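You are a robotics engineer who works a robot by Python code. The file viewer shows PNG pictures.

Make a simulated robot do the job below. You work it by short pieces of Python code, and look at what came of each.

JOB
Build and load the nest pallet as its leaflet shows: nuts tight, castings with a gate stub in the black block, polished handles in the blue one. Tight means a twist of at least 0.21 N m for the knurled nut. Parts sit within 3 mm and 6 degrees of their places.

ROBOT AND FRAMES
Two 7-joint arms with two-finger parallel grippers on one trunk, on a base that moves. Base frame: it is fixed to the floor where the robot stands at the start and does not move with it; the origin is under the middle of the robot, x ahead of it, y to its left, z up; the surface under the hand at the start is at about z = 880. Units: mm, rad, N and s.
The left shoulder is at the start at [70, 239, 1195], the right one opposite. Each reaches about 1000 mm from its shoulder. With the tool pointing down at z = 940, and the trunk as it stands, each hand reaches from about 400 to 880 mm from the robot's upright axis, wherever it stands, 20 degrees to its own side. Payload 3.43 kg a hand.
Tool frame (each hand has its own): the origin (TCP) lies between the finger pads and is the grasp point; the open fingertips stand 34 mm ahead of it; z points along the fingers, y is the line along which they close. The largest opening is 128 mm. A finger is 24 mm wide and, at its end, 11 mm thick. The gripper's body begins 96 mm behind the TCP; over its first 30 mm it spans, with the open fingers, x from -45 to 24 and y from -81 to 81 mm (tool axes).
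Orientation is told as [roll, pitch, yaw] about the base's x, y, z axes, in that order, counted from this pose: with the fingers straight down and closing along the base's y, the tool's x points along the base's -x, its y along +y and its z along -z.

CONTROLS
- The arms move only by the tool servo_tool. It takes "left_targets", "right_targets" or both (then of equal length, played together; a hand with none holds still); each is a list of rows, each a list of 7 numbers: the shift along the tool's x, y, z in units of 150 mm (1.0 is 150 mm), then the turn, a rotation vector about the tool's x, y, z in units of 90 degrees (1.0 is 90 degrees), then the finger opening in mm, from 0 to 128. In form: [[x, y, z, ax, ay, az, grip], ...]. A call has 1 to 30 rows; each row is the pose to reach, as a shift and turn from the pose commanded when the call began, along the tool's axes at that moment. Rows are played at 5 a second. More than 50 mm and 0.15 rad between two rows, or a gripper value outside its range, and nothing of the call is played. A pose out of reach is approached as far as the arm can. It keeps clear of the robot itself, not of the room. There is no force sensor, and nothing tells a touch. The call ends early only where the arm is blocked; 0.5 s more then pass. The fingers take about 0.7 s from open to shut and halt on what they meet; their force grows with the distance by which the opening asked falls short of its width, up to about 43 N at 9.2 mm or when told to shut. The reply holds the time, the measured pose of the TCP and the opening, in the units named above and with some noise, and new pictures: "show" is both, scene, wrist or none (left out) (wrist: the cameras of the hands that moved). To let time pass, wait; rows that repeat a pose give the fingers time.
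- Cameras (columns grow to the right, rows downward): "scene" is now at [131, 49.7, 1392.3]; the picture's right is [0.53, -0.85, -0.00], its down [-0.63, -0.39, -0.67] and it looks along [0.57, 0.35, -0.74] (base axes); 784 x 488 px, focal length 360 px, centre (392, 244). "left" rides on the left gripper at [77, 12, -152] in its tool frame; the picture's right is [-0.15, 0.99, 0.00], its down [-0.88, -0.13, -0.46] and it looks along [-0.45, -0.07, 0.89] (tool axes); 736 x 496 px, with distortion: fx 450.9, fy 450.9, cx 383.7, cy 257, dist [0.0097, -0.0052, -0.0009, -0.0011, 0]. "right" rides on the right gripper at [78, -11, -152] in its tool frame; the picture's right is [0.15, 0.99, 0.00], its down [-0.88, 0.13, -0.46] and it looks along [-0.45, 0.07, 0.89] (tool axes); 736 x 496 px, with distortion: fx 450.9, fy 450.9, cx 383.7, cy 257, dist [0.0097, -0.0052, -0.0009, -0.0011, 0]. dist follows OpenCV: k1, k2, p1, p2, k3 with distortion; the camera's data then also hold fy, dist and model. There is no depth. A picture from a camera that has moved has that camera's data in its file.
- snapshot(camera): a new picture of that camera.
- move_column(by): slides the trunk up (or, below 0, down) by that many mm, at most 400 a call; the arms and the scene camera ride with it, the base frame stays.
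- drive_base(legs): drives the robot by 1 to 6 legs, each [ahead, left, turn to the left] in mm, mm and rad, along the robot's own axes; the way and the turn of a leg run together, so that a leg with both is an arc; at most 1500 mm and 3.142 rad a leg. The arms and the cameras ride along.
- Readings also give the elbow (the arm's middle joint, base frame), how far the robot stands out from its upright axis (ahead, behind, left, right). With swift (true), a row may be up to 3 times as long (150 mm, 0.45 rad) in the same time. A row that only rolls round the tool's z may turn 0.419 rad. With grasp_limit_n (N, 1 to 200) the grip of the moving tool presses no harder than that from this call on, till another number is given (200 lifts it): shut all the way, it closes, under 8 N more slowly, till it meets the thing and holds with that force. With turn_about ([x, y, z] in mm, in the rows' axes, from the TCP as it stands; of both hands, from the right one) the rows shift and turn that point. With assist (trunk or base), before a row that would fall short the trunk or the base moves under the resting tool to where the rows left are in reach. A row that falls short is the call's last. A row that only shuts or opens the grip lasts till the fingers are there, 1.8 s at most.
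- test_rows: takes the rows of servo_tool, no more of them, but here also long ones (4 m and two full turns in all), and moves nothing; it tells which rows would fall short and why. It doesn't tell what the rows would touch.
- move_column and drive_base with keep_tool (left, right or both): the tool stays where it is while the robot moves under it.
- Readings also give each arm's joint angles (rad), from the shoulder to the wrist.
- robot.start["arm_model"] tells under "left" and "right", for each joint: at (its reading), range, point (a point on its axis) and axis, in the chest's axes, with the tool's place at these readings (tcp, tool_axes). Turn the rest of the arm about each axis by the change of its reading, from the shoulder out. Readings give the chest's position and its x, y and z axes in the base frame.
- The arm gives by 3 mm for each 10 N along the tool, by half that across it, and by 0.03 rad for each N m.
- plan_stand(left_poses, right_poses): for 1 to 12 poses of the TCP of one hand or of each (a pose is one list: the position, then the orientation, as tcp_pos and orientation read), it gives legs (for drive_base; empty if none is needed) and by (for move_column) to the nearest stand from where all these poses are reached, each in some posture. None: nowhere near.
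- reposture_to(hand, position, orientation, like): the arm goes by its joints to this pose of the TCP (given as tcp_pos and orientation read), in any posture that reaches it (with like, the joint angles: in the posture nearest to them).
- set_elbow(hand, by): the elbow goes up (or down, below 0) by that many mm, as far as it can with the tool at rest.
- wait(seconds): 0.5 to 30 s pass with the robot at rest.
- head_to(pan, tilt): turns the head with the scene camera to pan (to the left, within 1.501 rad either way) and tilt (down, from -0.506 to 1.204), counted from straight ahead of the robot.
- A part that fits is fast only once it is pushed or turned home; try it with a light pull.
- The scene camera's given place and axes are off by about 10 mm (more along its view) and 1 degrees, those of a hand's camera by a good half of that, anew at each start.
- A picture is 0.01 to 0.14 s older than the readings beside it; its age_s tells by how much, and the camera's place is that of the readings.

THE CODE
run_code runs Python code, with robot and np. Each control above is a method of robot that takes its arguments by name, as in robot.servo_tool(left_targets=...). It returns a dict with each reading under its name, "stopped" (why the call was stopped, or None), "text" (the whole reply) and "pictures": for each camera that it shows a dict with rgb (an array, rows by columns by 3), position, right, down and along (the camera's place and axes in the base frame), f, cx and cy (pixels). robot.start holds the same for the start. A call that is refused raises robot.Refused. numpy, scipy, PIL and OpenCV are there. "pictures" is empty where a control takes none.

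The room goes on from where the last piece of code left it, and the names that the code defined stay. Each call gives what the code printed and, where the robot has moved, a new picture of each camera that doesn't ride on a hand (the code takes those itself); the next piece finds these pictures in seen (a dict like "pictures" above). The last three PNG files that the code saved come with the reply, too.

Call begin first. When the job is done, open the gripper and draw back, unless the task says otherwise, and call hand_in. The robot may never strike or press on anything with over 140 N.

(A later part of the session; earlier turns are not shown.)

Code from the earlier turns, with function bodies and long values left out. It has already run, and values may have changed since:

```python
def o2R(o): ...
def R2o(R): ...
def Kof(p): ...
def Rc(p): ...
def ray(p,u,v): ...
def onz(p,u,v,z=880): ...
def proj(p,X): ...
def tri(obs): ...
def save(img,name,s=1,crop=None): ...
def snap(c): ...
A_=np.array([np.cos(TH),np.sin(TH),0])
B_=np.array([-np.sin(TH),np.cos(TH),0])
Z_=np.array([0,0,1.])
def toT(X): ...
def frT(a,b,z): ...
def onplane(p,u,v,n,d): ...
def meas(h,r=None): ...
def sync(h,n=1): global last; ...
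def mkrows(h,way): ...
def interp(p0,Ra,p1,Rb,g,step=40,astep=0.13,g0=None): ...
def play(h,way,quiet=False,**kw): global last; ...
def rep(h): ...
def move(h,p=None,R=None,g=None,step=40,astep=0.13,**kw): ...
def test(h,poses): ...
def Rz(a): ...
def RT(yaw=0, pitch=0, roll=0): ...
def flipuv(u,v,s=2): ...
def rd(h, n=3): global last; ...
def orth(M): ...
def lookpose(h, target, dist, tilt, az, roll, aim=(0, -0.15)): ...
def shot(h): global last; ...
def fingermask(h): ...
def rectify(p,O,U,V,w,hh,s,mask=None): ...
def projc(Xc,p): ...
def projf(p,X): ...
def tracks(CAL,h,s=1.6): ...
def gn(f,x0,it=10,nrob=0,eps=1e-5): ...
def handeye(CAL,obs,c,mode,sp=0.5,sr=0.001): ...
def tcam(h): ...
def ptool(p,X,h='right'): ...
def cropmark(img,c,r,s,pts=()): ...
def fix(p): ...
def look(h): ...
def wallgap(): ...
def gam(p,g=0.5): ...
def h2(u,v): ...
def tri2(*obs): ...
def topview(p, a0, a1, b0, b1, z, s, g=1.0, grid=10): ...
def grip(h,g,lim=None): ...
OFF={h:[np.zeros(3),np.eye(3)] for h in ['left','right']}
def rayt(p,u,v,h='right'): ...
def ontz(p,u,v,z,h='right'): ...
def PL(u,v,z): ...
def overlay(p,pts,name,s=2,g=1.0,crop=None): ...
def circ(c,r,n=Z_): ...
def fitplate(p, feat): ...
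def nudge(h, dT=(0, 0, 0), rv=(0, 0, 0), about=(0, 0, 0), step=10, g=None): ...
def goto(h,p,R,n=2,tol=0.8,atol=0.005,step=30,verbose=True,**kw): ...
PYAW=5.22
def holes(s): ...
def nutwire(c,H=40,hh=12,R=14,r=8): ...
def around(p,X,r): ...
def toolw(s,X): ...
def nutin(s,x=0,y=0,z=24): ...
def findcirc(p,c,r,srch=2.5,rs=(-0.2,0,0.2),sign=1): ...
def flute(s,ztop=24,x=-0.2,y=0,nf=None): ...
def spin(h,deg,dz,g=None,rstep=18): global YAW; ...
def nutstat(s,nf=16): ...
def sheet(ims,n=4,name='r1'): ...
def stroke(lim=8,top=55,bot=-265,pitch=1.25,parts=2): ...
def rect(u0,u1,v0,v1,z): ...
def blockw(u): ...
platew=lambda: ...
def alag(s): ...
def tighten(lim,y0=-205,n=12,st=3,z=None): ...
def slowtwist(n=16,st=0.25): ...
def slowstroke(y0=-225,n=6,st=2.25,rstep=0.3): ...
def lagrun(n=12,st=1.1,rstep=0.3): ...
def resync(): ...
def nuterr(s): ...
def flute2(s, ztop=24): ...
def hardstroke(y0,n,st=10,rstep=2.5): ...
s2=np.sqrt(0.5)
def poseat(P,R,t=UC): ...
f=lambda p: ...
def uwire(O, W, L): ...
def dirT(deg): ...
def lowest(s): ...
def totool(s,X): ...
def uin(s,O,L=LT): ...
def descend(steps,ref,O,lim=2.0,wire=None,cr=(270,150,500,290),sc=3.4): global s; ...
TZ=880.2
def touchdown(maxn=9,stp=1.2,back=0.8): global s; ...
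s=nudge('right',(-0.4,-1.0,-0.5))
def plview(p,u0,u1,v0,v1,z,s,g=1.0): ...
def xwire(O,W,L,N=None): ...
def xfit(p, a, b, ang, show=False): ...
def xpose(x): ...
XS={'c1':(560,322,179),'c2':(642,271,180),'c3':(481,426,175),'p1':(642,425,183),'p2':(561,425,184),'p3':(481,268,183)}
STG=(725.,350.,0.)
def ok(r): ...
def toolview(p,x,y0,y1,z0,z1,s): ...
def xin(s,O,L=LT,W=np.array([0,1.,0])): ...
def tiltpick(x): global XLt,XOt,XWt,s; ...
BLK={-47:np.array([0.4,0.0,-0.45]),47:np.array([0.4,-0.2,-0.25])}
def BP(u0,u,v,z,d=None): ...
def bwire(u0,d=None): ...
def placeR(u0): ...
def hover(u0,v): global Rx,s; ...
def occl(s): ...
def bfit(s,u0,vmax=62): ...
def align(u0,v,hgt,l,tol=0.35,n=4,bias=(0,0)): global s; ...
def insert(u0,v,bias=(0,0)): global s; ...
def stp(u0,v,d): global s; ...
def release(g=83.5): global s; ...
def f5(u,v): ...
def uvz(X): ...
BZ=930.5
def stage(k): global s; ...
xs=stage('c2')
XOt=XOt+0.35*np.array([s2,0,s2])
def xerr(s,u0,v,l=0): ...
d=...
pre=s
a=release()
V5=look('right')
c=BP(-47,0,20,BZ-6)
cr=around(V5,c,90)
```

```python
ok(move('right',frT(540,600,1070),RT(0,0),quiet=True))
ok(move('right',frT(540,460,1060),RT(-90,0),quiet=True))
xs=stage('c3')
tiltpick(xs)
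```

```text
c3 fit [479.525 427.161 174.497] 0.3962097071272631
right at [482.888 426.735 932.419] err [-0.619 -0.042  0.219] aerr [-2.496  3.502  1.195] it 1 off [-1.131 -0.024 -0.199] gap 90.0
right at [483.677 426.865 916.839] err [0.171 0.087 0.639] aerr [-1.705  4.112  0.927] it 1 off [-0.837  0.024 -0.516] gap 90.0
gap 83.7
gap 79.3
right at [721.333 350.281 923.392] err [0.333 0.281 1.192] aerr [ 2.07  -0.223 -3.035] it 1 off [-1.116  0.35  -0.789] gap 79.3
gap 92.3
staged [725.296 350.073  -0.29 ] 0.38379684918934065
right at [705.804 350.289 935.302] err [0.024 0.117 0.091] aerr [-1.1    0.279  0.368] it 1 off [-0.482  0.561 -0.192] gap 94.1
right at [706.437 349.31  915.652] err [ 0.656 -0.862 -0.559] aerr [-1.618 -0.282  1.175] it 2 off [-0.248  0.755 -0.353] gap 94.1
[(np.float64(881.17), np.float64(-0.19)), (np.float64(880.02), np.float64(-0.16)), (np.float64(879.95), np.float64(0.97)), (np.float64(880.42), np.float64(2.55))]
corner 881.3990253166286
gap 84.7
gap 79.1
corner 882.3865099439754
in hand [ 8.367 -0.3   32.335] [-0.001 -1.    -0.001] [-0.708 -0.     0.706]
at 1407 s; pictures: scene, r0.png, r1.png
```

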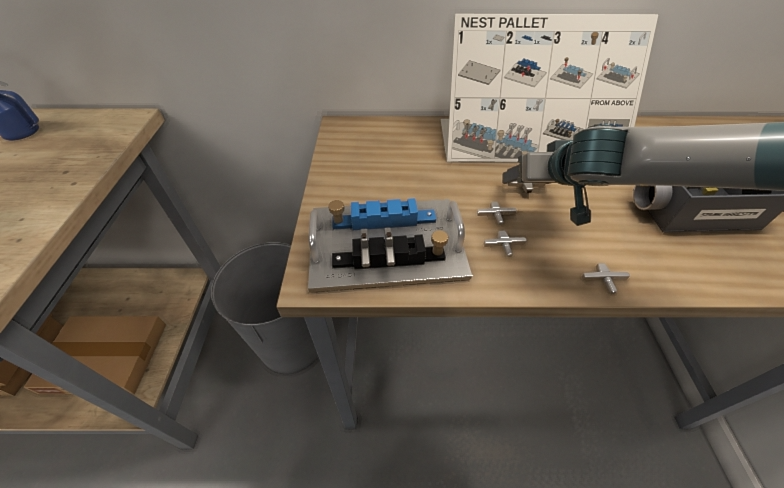

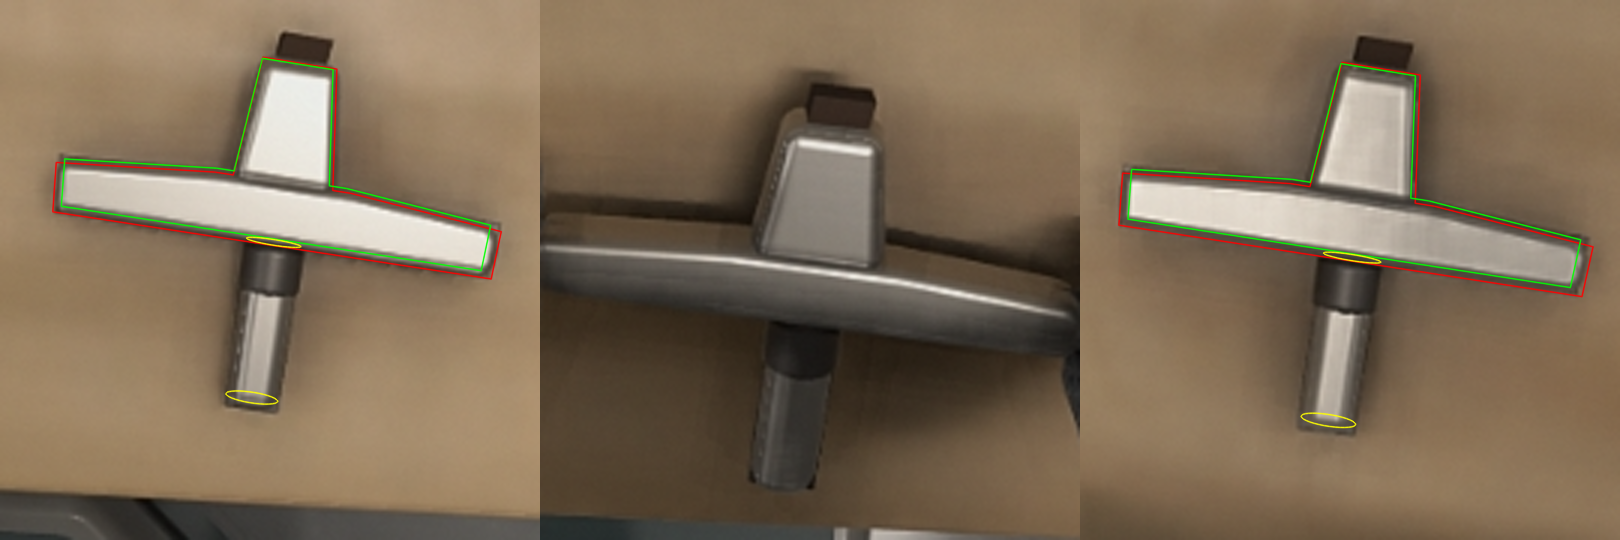

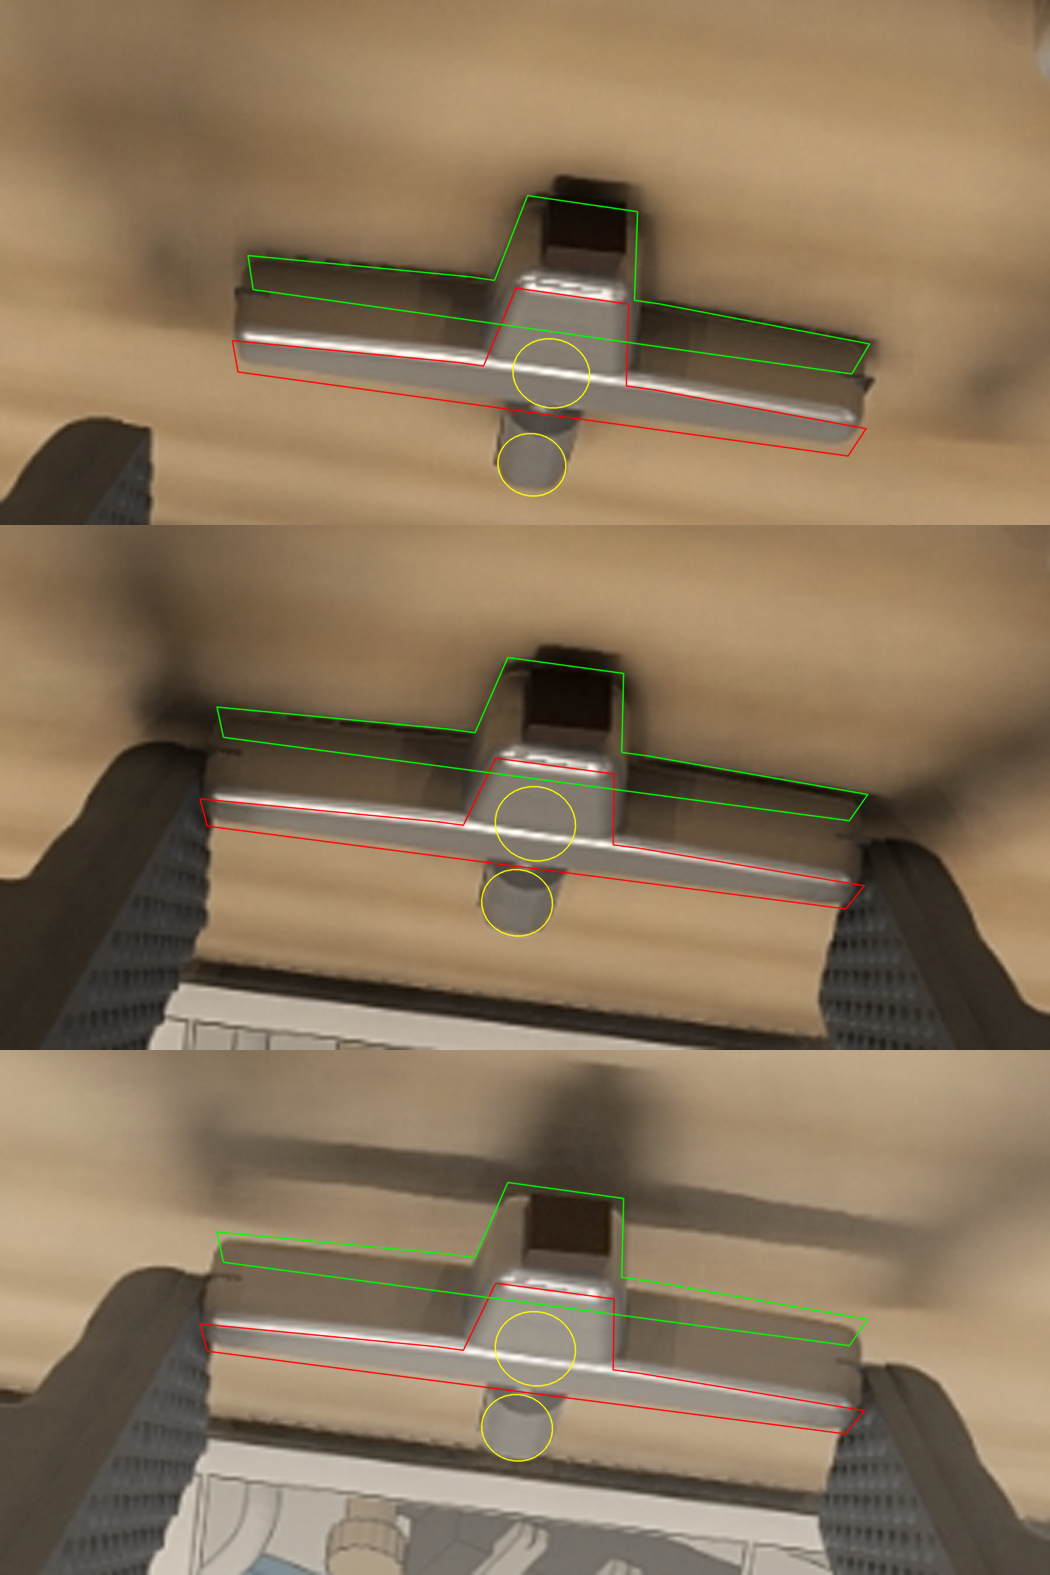

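```python
hover(-47,-40)
d=align(-47,-40,33,29)
overlay(s,xin(s,XOt,XLt,XWt)+bwire(-47,d),'r0',4,0.55,crop=(270,110,500,380))
h=insert(-47,-40,bias=(-0.4,-0.1)); print(h)
```

```text
right at [526.872 576.27  992.223] err [ 0.06  -0.339 -0.18 ] aerr [3.4   0.41  2.019] it 0 off [-0.333  0.904 -0.263] gap 79.1
err [ 0.119  0.816 15.914] yaw 0.31 blk [ 0.464 -0.697 -0.747] 0.64 56
err [ 0.258 -0.177  3.712] yaw -0.04 blk [-0.443  0.662 -0.44 ] 0.64 53
l0 0.07400619573922224
h 30.2 xy [0.442 0.657] yaw -0.20 lag 0.39 gap 79.1
h 28.3 xy [ 0.513 -0.057] yaw -0.24 lag 1.47 gap 79.1
h 24.6 xy [-0.827 -0.315] yaw -0.18 lag 0.78 gap 79.1
h 21.9 xy [-0.799  0.487] yaw -0.07 lag 1.09 gap 79.1
h 17.4 xy [-0.43  -0.171] yaw -0.06 lag 0.52 gap 79.1
h 13.1 xy [-0.426  0.599] yaw 0.06 lag 1.26 gap 79.1
h 8.3 xy [-0.337 -0.193] yaw 0.14 lag 1.47 gap 79.1
err [ 0.063 -0.093  8.309] yaw 0.14 blk [ 0.746 -1.546 -0.592] 0.91 53
err [0.175 1.083 2.165] yaw 0.16 blk [-0.288 -1.491 -0.625] 1.20 32
err [-0.513 -0.62   2.432] yaw 0.10 blk [ 0.311 -0.794 -0.627] 1.23 34
err [-0.467 -0.049  1.313] yaw 0.15 blk [ 0.05  -0.639 -0.629] 1.17 34
h -0.9 xy [-0.823  0.571] yaw 0.18 lag 0.07 gap 79.1
h -2.1 xy [-1.     0.345] yaw 0.30 lag 0.81 gap 79.1
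h -3.4 xy [-0.165  0.413] yaw 0.27 lag 1.59 gap 79.1
h -4.2 xy [-0.13   0.464] yaw 0.18 lag 2.60 gap 79.1
-4.206255109165909
at 1435 s; pictures: scene, r0.png, r1.png
```

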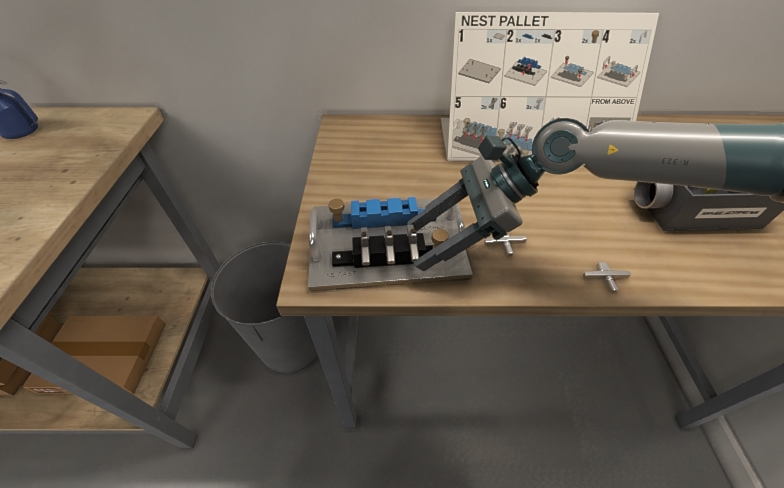

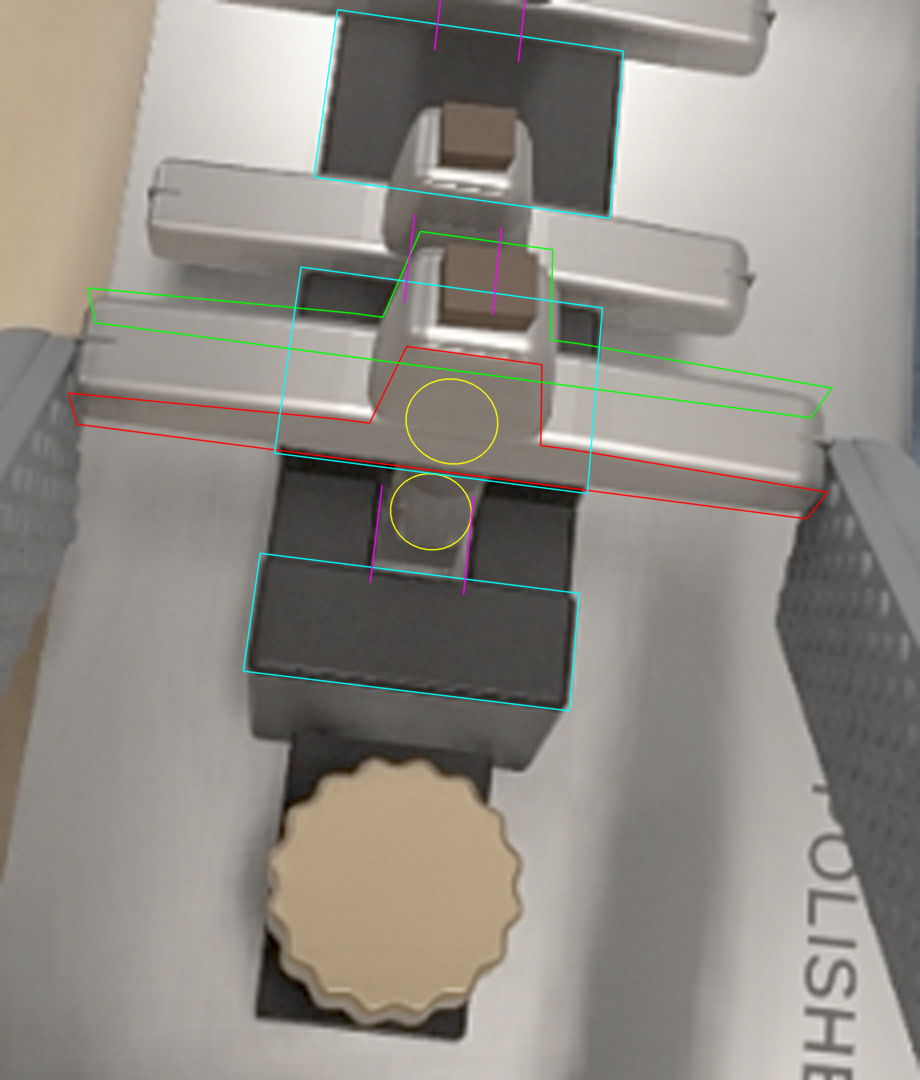

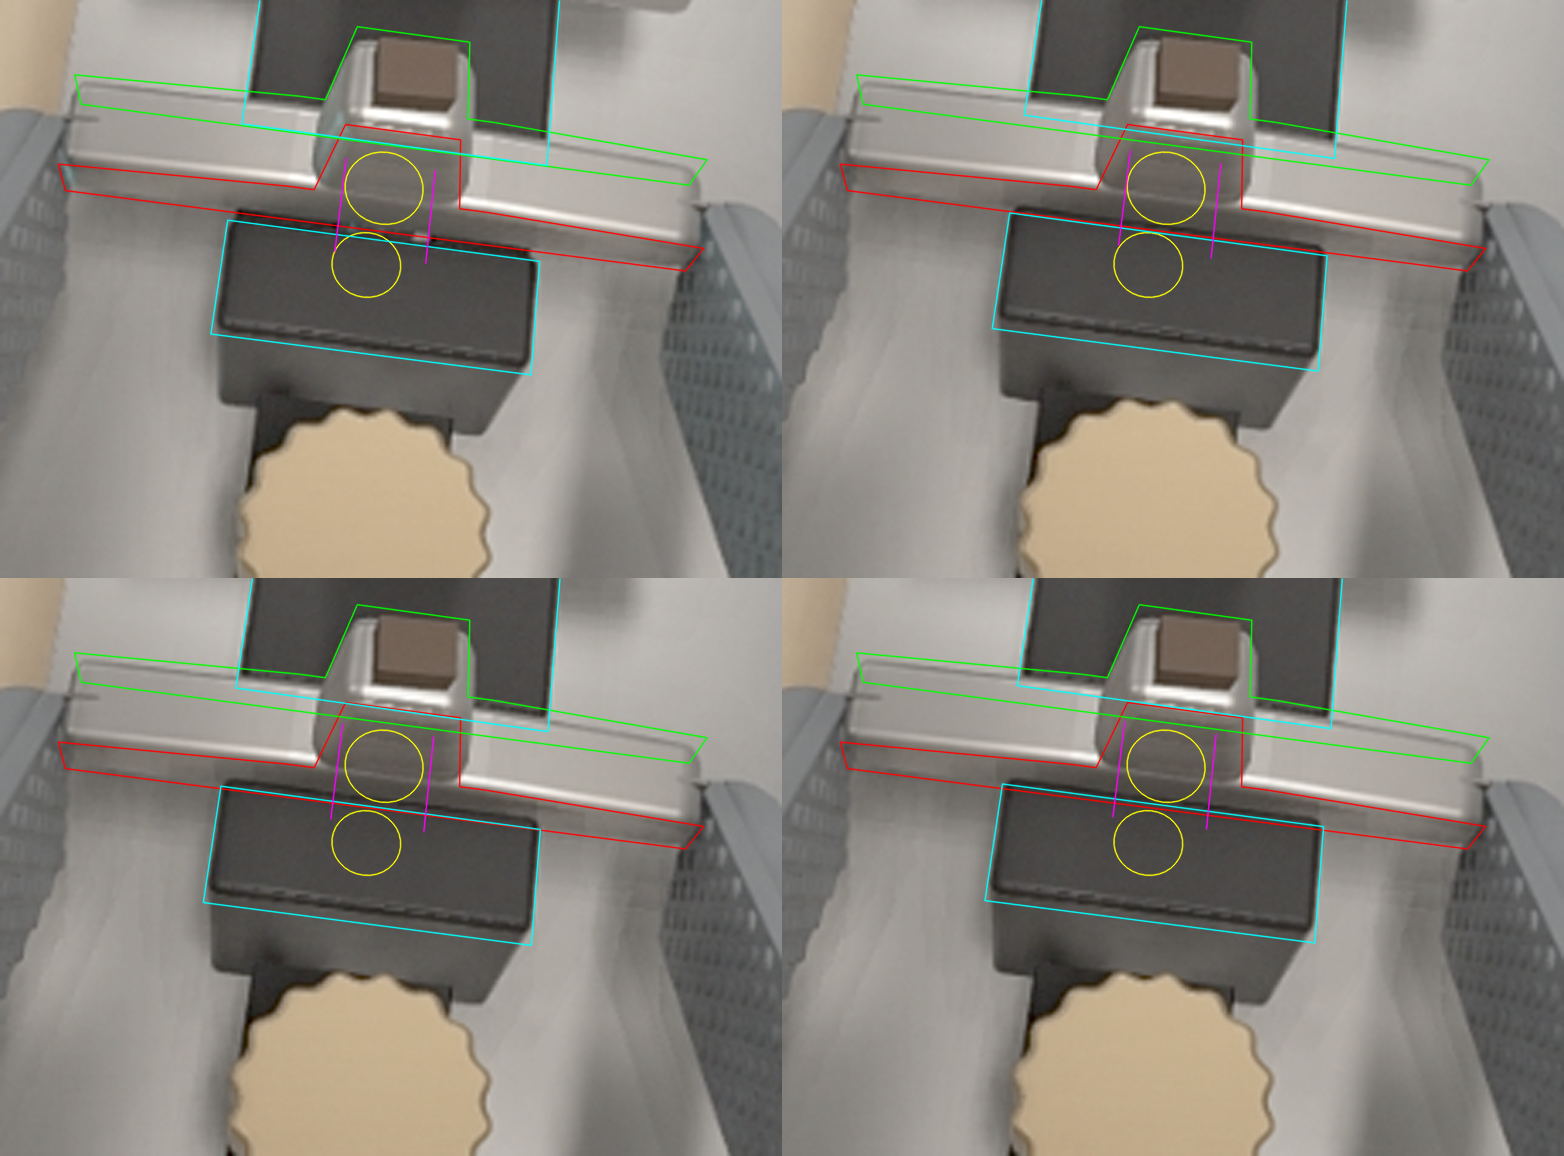

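```python
import inspect
stp(-47,-40,(0,0,2.0))
a=release()
```

```text
(0, 0, 2.0) h -4.2 xy [-0.12   0.479] yaw 0.21 lag [ 0.546 -0.875  0.625]
gap 83.1
at 1441 s; pictures: scene
```

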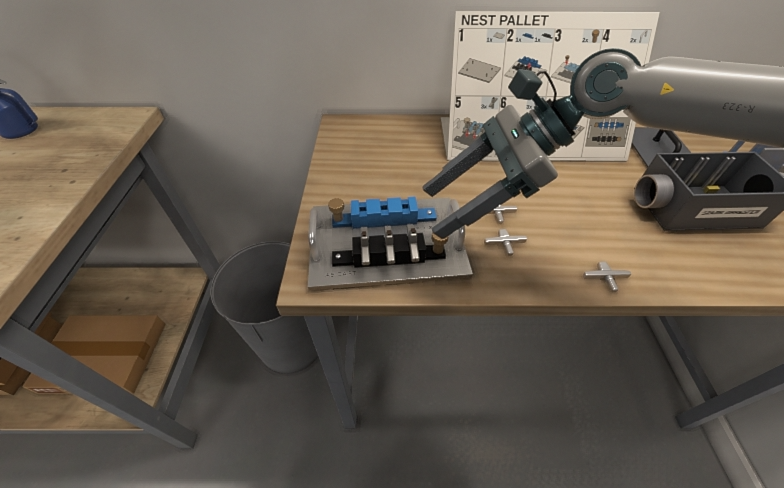

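```python
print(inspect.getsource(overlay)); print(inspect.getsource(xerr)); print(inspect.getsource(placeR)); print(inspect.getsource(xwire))
b=look('right')
sheet([overlay(a,[],None,3,crop=(250,120,520,330)),overlay(b,[],None,1.2)],2,'r1')
print(toT(b['tp']))
```

```text
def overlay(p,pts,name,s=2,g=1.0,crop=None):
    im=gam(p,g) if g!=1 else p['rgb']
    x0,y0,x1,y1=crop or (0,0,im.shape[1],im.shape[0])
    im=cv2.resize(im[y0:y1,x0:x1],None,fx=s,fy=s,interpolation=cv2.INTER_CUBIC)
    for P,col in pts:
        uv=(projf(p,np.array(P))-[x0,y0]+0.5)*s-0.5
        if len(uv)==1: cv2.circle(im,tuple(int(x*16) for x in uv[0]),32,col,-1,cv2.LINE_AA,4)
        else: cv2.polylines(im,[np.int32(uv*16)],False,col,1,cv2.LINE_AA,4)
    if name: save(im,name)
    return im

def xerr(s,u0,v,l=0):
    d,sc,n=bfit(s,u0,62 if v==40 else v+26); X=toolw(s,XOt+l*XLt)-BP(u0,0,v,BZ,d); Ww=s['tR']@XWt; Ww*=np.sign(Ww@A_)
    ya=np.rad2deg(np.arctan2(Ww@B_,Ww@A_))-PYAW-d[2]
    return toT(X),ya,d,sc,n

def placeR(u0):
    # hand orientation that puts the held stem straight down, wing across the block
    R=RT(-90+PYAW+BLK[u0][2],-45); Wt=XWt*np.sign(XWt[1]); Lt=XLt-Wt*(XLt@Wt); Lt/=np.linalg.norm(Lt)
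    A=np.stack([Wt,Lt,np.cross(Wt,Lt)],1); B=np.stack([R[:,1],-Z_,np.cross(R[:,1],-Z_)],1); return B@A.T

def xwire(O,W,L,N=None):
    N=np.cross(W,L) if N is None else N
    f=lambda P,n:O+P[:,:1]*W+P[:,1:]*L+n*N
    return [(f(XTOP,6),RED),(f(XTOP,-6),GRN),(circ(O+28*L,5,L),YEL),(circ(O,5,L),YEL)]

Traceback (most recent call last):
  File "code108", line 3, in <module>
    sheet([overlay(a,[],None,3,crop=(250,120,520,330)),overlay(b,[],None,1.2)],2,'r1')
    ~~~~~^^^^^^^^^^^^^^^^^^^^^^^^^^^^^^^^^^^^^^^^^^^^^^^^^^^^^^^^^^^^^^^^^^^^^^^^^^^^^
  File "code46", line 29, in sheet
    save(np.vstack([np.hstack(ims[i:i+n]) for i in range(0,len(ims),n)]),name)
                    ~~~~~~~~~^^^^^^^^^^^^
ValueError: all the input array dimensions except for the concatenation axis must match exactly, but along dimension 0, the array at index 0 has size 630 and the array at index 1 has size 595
at 1442 s; pictures: scene
```

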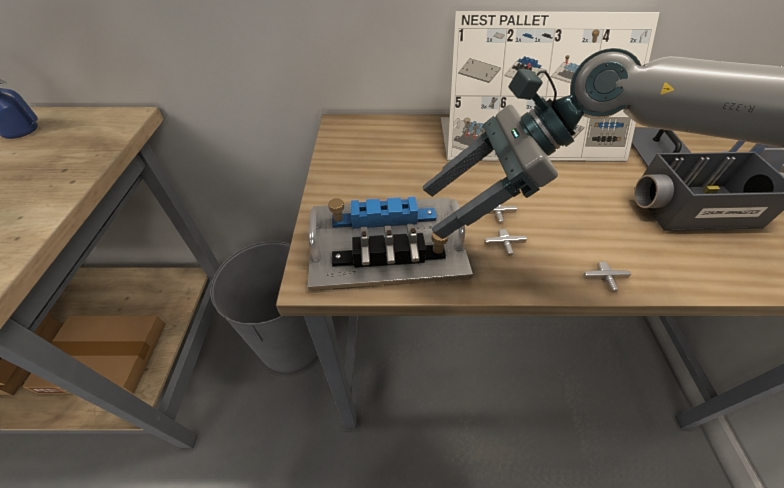

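```python
overlay(a,[],'r1',3,crop=(250,120,520,330)); overlay(b,[],'r2',1.6)
print(toT(b['tp']), XS)
```

```text
[ 527.702  553.571 1024.39 ] {'c1': (np.float64(559.9060835368809), np.float64(321.76344290595586), np.float64(178.47882696322836)), 'c2': (np.float64(642.0045272032255), np.float64(270.5483123535031), np.float64(179.54866793943143)), 'c3': (np.float64(479.3602330921577), np.float64(426.0782070762228), np.float64(174.53966620223375)), 'p1': (np.float64(642.6847176989506), np.float64(424.949692117153), np.float64(183.62540521961571)), 'p2': (np.float64(560.5450414095214), np.float64(424.77336590370345), np.float64(184.87015775181766)), 'p3': (np.float64(480.96694960611154), np.float64(267.97018043152445), np.float64(180.59456564977364))}
at 1442 s; pictures: r1.png, r2.png
```

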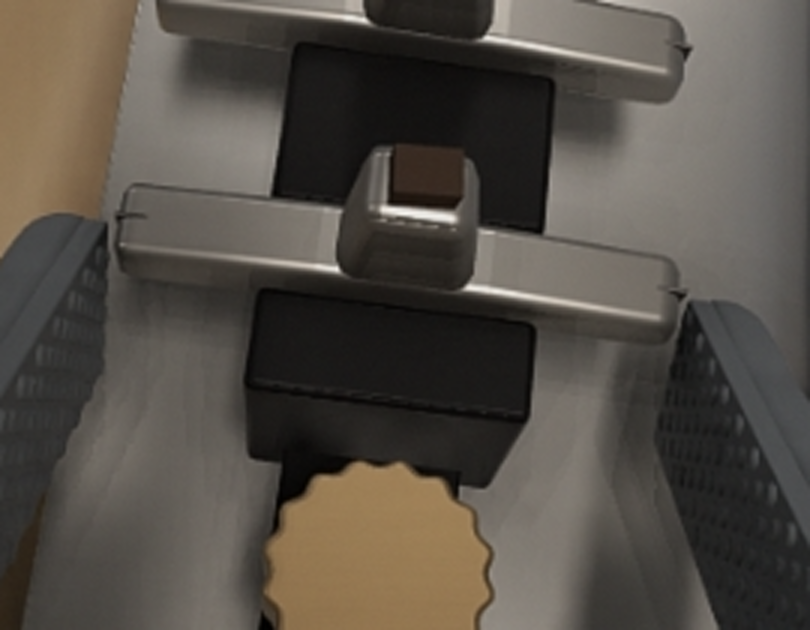

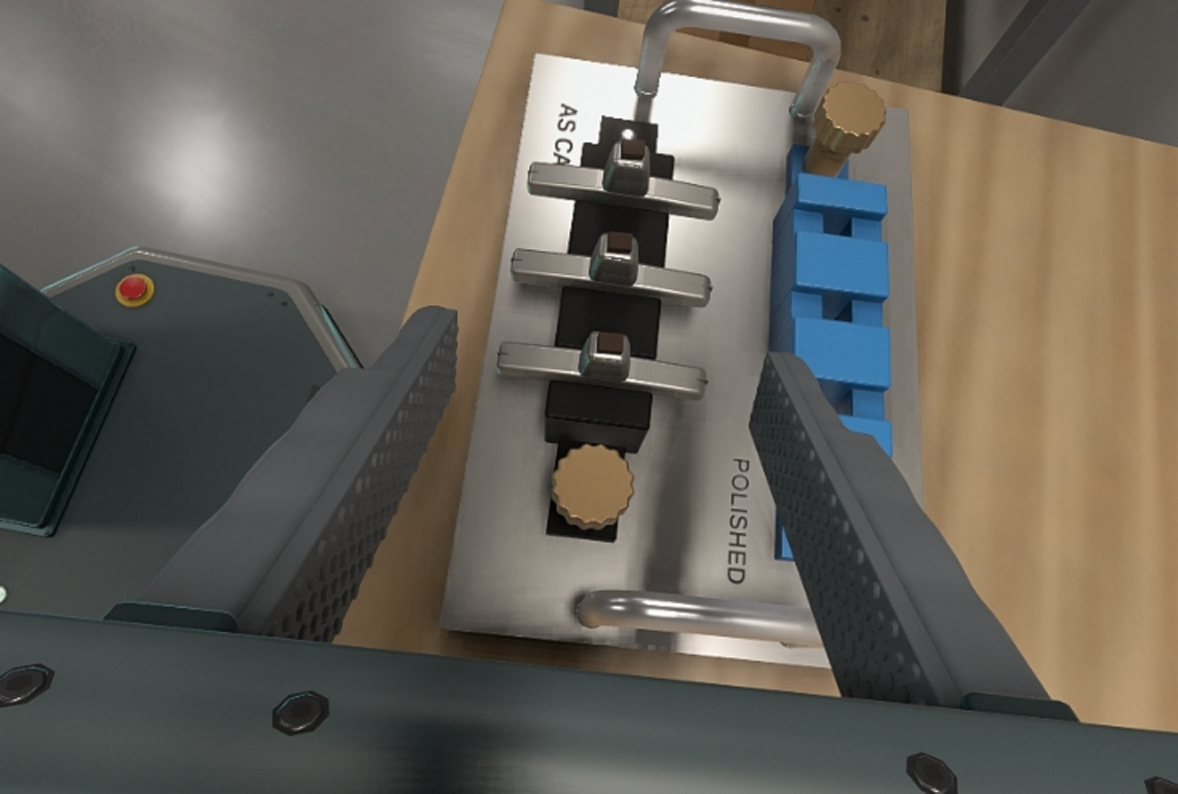

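```python
ok(move('right',frT(540,460,1060),RT(-90,0),quiet=True))
xs=stage('p2')
```

```text
p2 fit [561.211 425.798 184.64 ] 0.2959487349048178
right at [564.12  427.165 933.4  ] err [-1.078  1.043  1.2  ] aerr [-1.001  0.025  1.602] it 1 off [ 0.103  0.549 -1.099] gap 90.4
right at [565.195 425.995 916.328] err [-0.003 -0.127  0.128] aerr [-1.659  0.789  2.159] it 0 off [ 0.083  0.609 -1.163] gap 90.4
gap 84.1
gap 79.1
right at [721.724 349.793 922.23 ] err [ 0.724 -0.207  0.03 ] aerr [-2.789 -0.401  3.404] it 0 off [-0.293  0.584 -1.178] gap 79.1
gap 92.2
staged [725.978 350.514   0.051] 0.3659322449725529
at 1472 s; pictures: scene, r0.png
```

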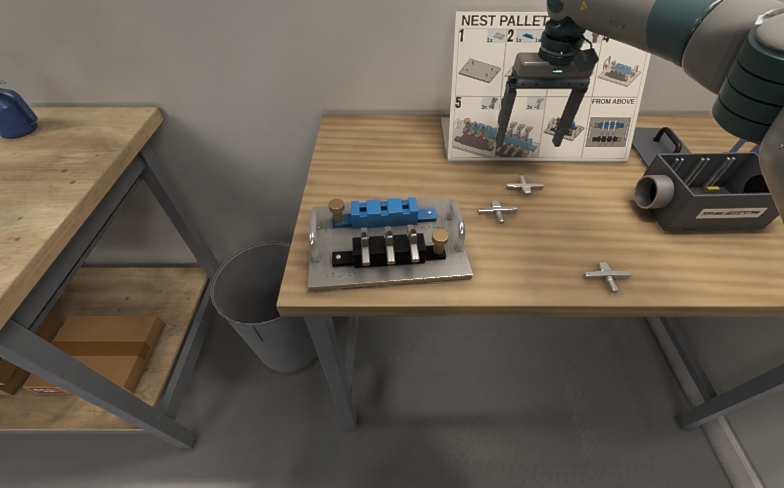

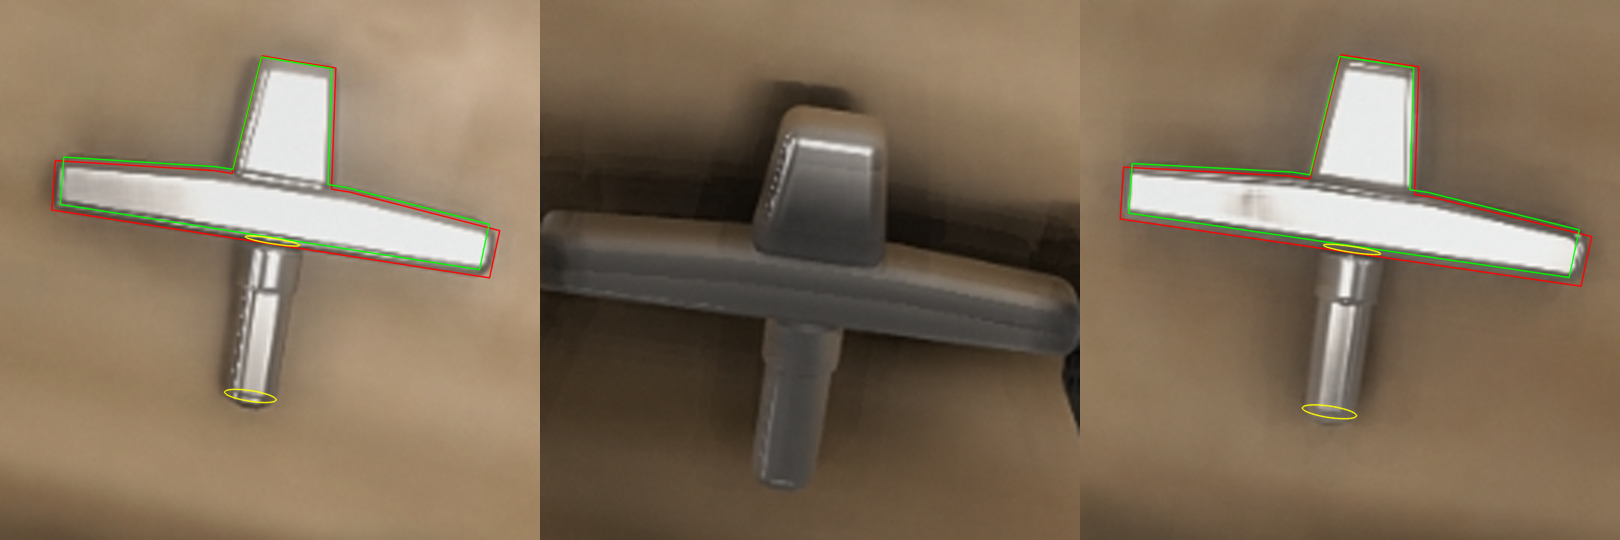

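```python
tiltpick(xs)
```

```text
right at [706.741 350.48  935.768] err [ 0.279 -0.017  0.557] aerr [ 2.806 -1.108 -0.004] it 0 off [-0.427  0.544 -1.457] gap 94.3
right at [707.047 349.785 916.69 ] err [ 0.584 -0.712  0.479] aerr [ 2.485 -1.82   0.225] it 2 off [-0.984  1.079 -1.323] gap 94.3
[(np.float64(882.49), np.float64(0.73)), (np.float64(882.25), np.float64(1.72)), (np.float64(879.3), np.float64(-0.0)), (np.float64(879.59), np.float64(1.4)), (np.float64(879.52), np.float64(2.53)), (np.float64(879.48), np.float64(3.75))]
corner 879.8301541946614
gap 85.2
gap 79.3
corner 880.2000750094196
in hand [ 4.218 -0.3   33.341] [-0.001 -1.    -0.001] [-0.709 -0.     0.705]
at 1489 s; pictures: scene, r1.png
```

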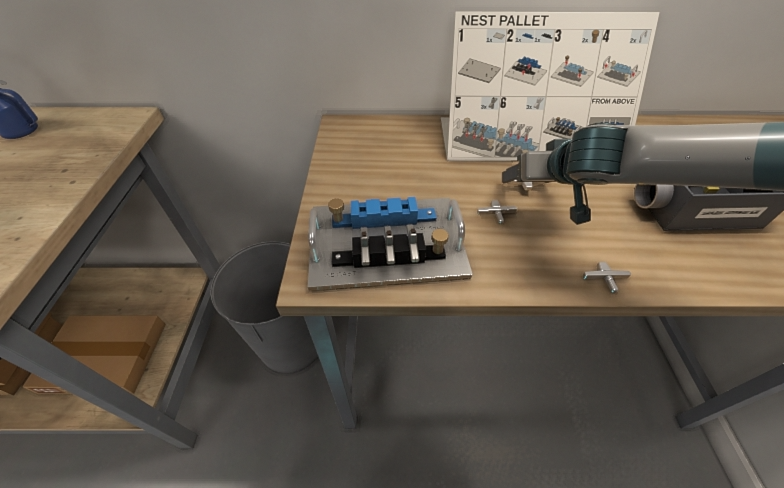

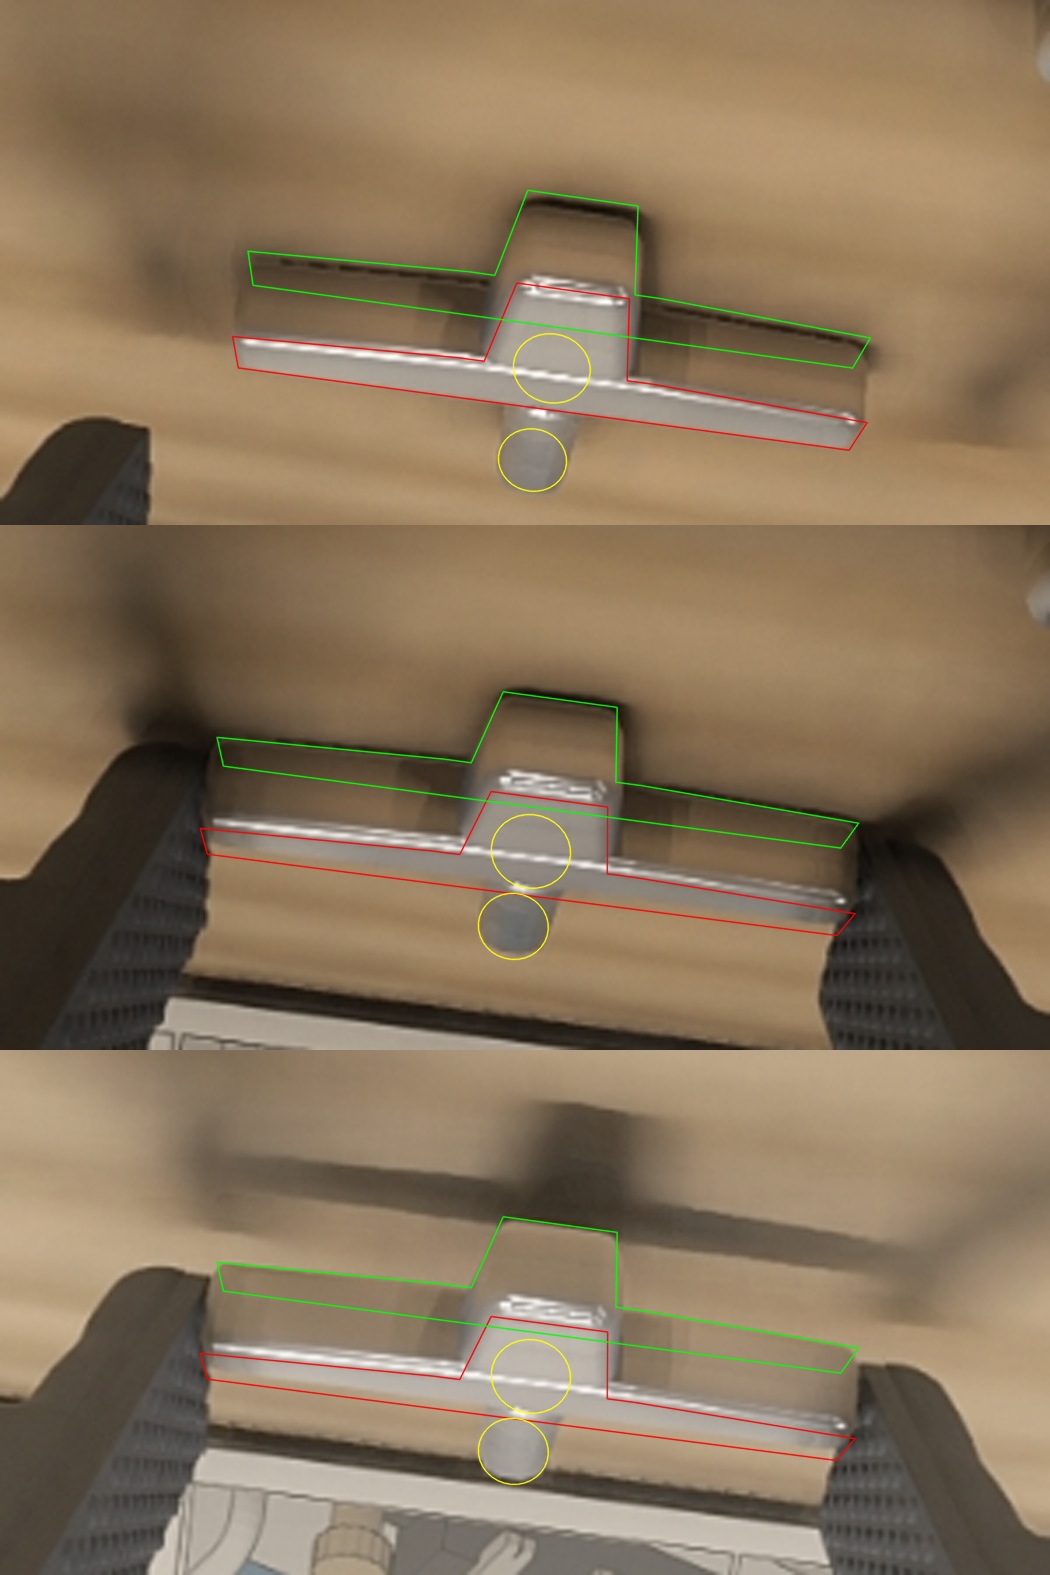

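```python
hover(47,40)
e,ya,d,sc,k=xerr(s,47,40,29); print(e,ya,d,sc,k)
ims=[]
for X in (XOt,XOt+[1.0,0,0]):
    ims.append(overlay(s,xin(s,X,XLt,XWt)+bwire(47,d),None,4,0.8,crop=(260,140,510,330)))
sheet(ims,2,'r1'); overlay(s,[],'r2',1.6)
```

```text
right at [613.014 666.237 995.682] err [-0.61  -0.338 -0.343] aerr [-5.878  1.576  1.365] it 1 off [-0.671  1.353 -1.172] gap 79.3
[-0.361 -0.398 15.535] 0.29574300029760314 [-0.225 -0.348 -0.468] 0.46041576910982174 138
at 1499 s; pictures: scene, r1.png, r2.png
```

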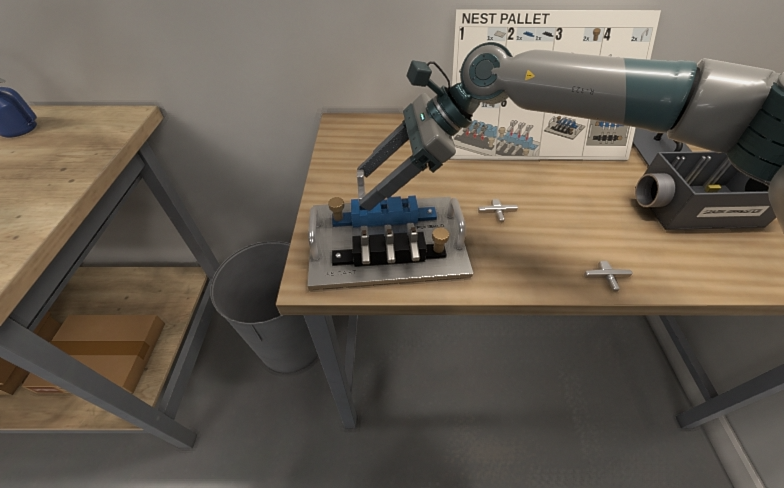

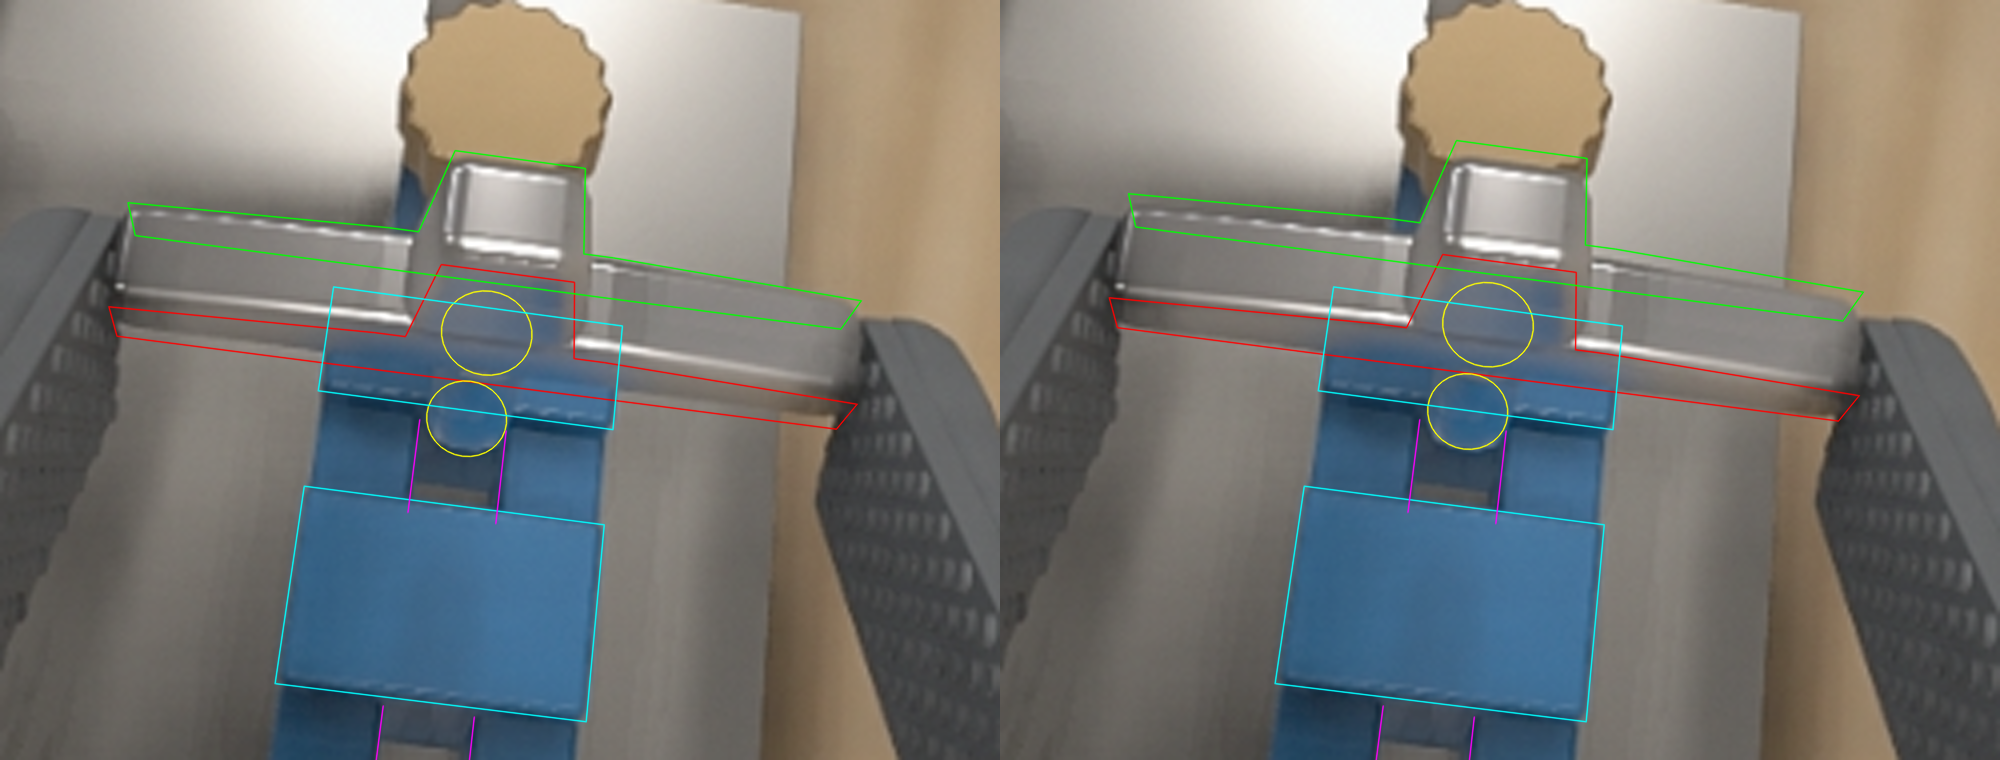

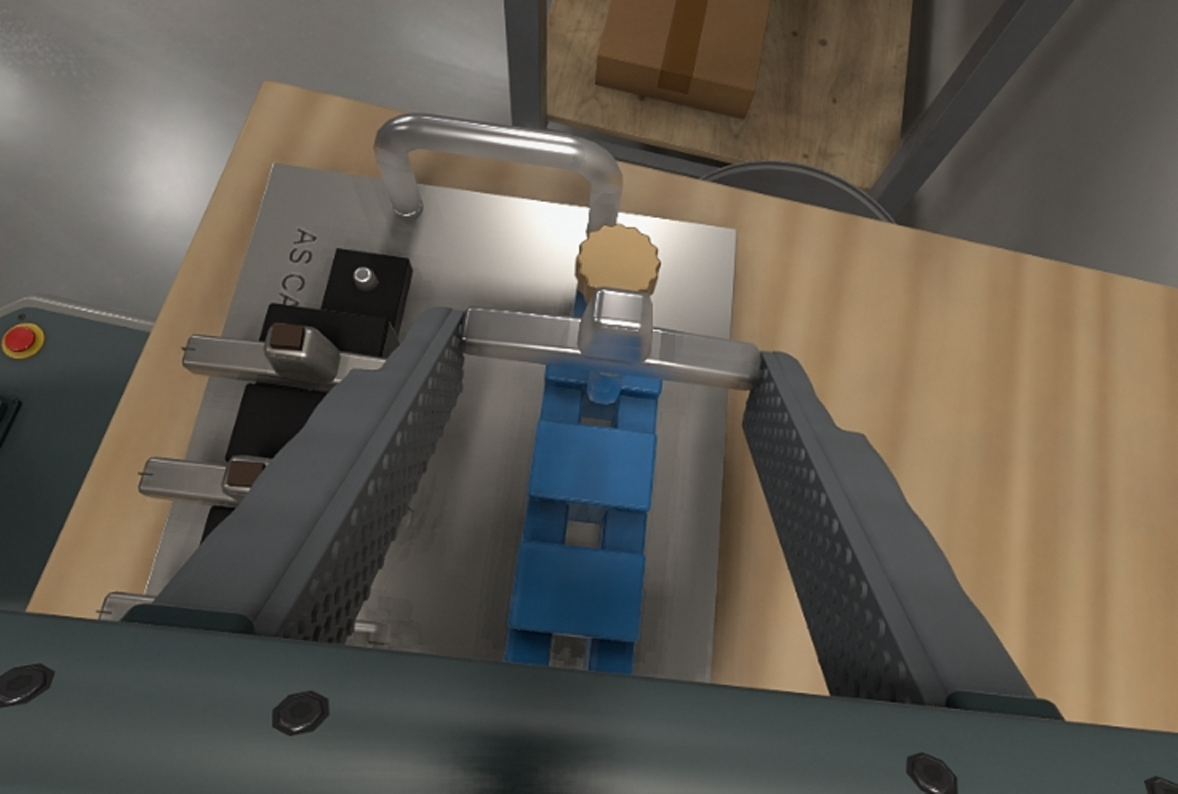

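```python
XOt=XOt+[0.5,0,0]
d=align(47,40,33,29); h=insert(47,40,bias=(+0.4,0)); print(h); overlay(s,[],'r2',1.6)
```

```text
err [-0.401 -0.053 15.887] yaw 0.31 blk [-0.225 -0.34  -0.485] 0.46 140
err [0.439 0.202 4.001] yaw 0.48 blk [ 0.323  0.008 -0.61 ] 0.47 138
err [-0.022  0.394  4.376] yaw -0.07 blk [ 0.47  -0.228 -0.428] 0.48 138
err [0.005 0.518 4.272] yaw -0.12 blk [ 0.421 -0.227 -0.386] 0.48 138
err [-0.001  0.494  4.372] yaw -0.11 blk [ 0.426 -0.204 -0.388] 0.48 138
l0 1.19896197473068
h 31.0 xy [ 0.24  -0.726] yaw -0.04 lag 1.83 gap 79.3
h 27.7 xy [0.452 0.203] yaw -0.00 lag 1.57 gap 79.3
h 24.6 xy [-0.073  0.395] yaw -0.10 lag 1.50 gap 79.3
h 22.1 xy [ 0.27  -0.539] yaw -0.09 lag 1.94 gap 79.3
h 16.6 xy [ 0.397 -0.101] yaw -0.06 lag 0.45 gap 79.3
h 12.3 xy [0.659 0.413] yaw 0.07 lag 1.20 gap 79.3
h 6.8 xy [0.918 0.234] yaw -0.17 lag 0.63 gap 79.3
err [0.518 0.234 6.756] yaw -0.17 blk [ 0.189  0.62  -0.359] 0.57 139
err [-0.454 -0.407  1.905] yaw -0.08 blk [ 0.68  -0.529 -0.458] 0.62 122
err [-0.301  0.669  2.937] yaw -0.11 blk [ 0.63   0.525 -0.372] 0.56 142
err [-0.182  0.642  2.433] yaw -0.12 blk [ 0.6    0.514 -0.36 ] 0.57 142
h 0.7 xy [0.381 0.476] yaw -0.13 lag 0.80 gap 79.3
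h -1.4 xy [0.926 0.681] yaw -0.02 lag 0.83 gap 79.3
h -3.4 xy [ 0.976 -0.103] yaw -0.04 lag 0.76 gap 79.3
h -5.5 xy [ 1.069 -0.172] yaw 0.06 lag 0.63 gap 79.3
h -5.1 xy [ 1.005 -0.344] yaw -0.07 lag 2.93 gap 79.3
h -4.3 xy [ 1.046 -0.651] yaw -0.02 lag 5.70 gap 79.3
-4.272311639665304
at 1523 s; pictures: scene, r1.png, r2.png
```

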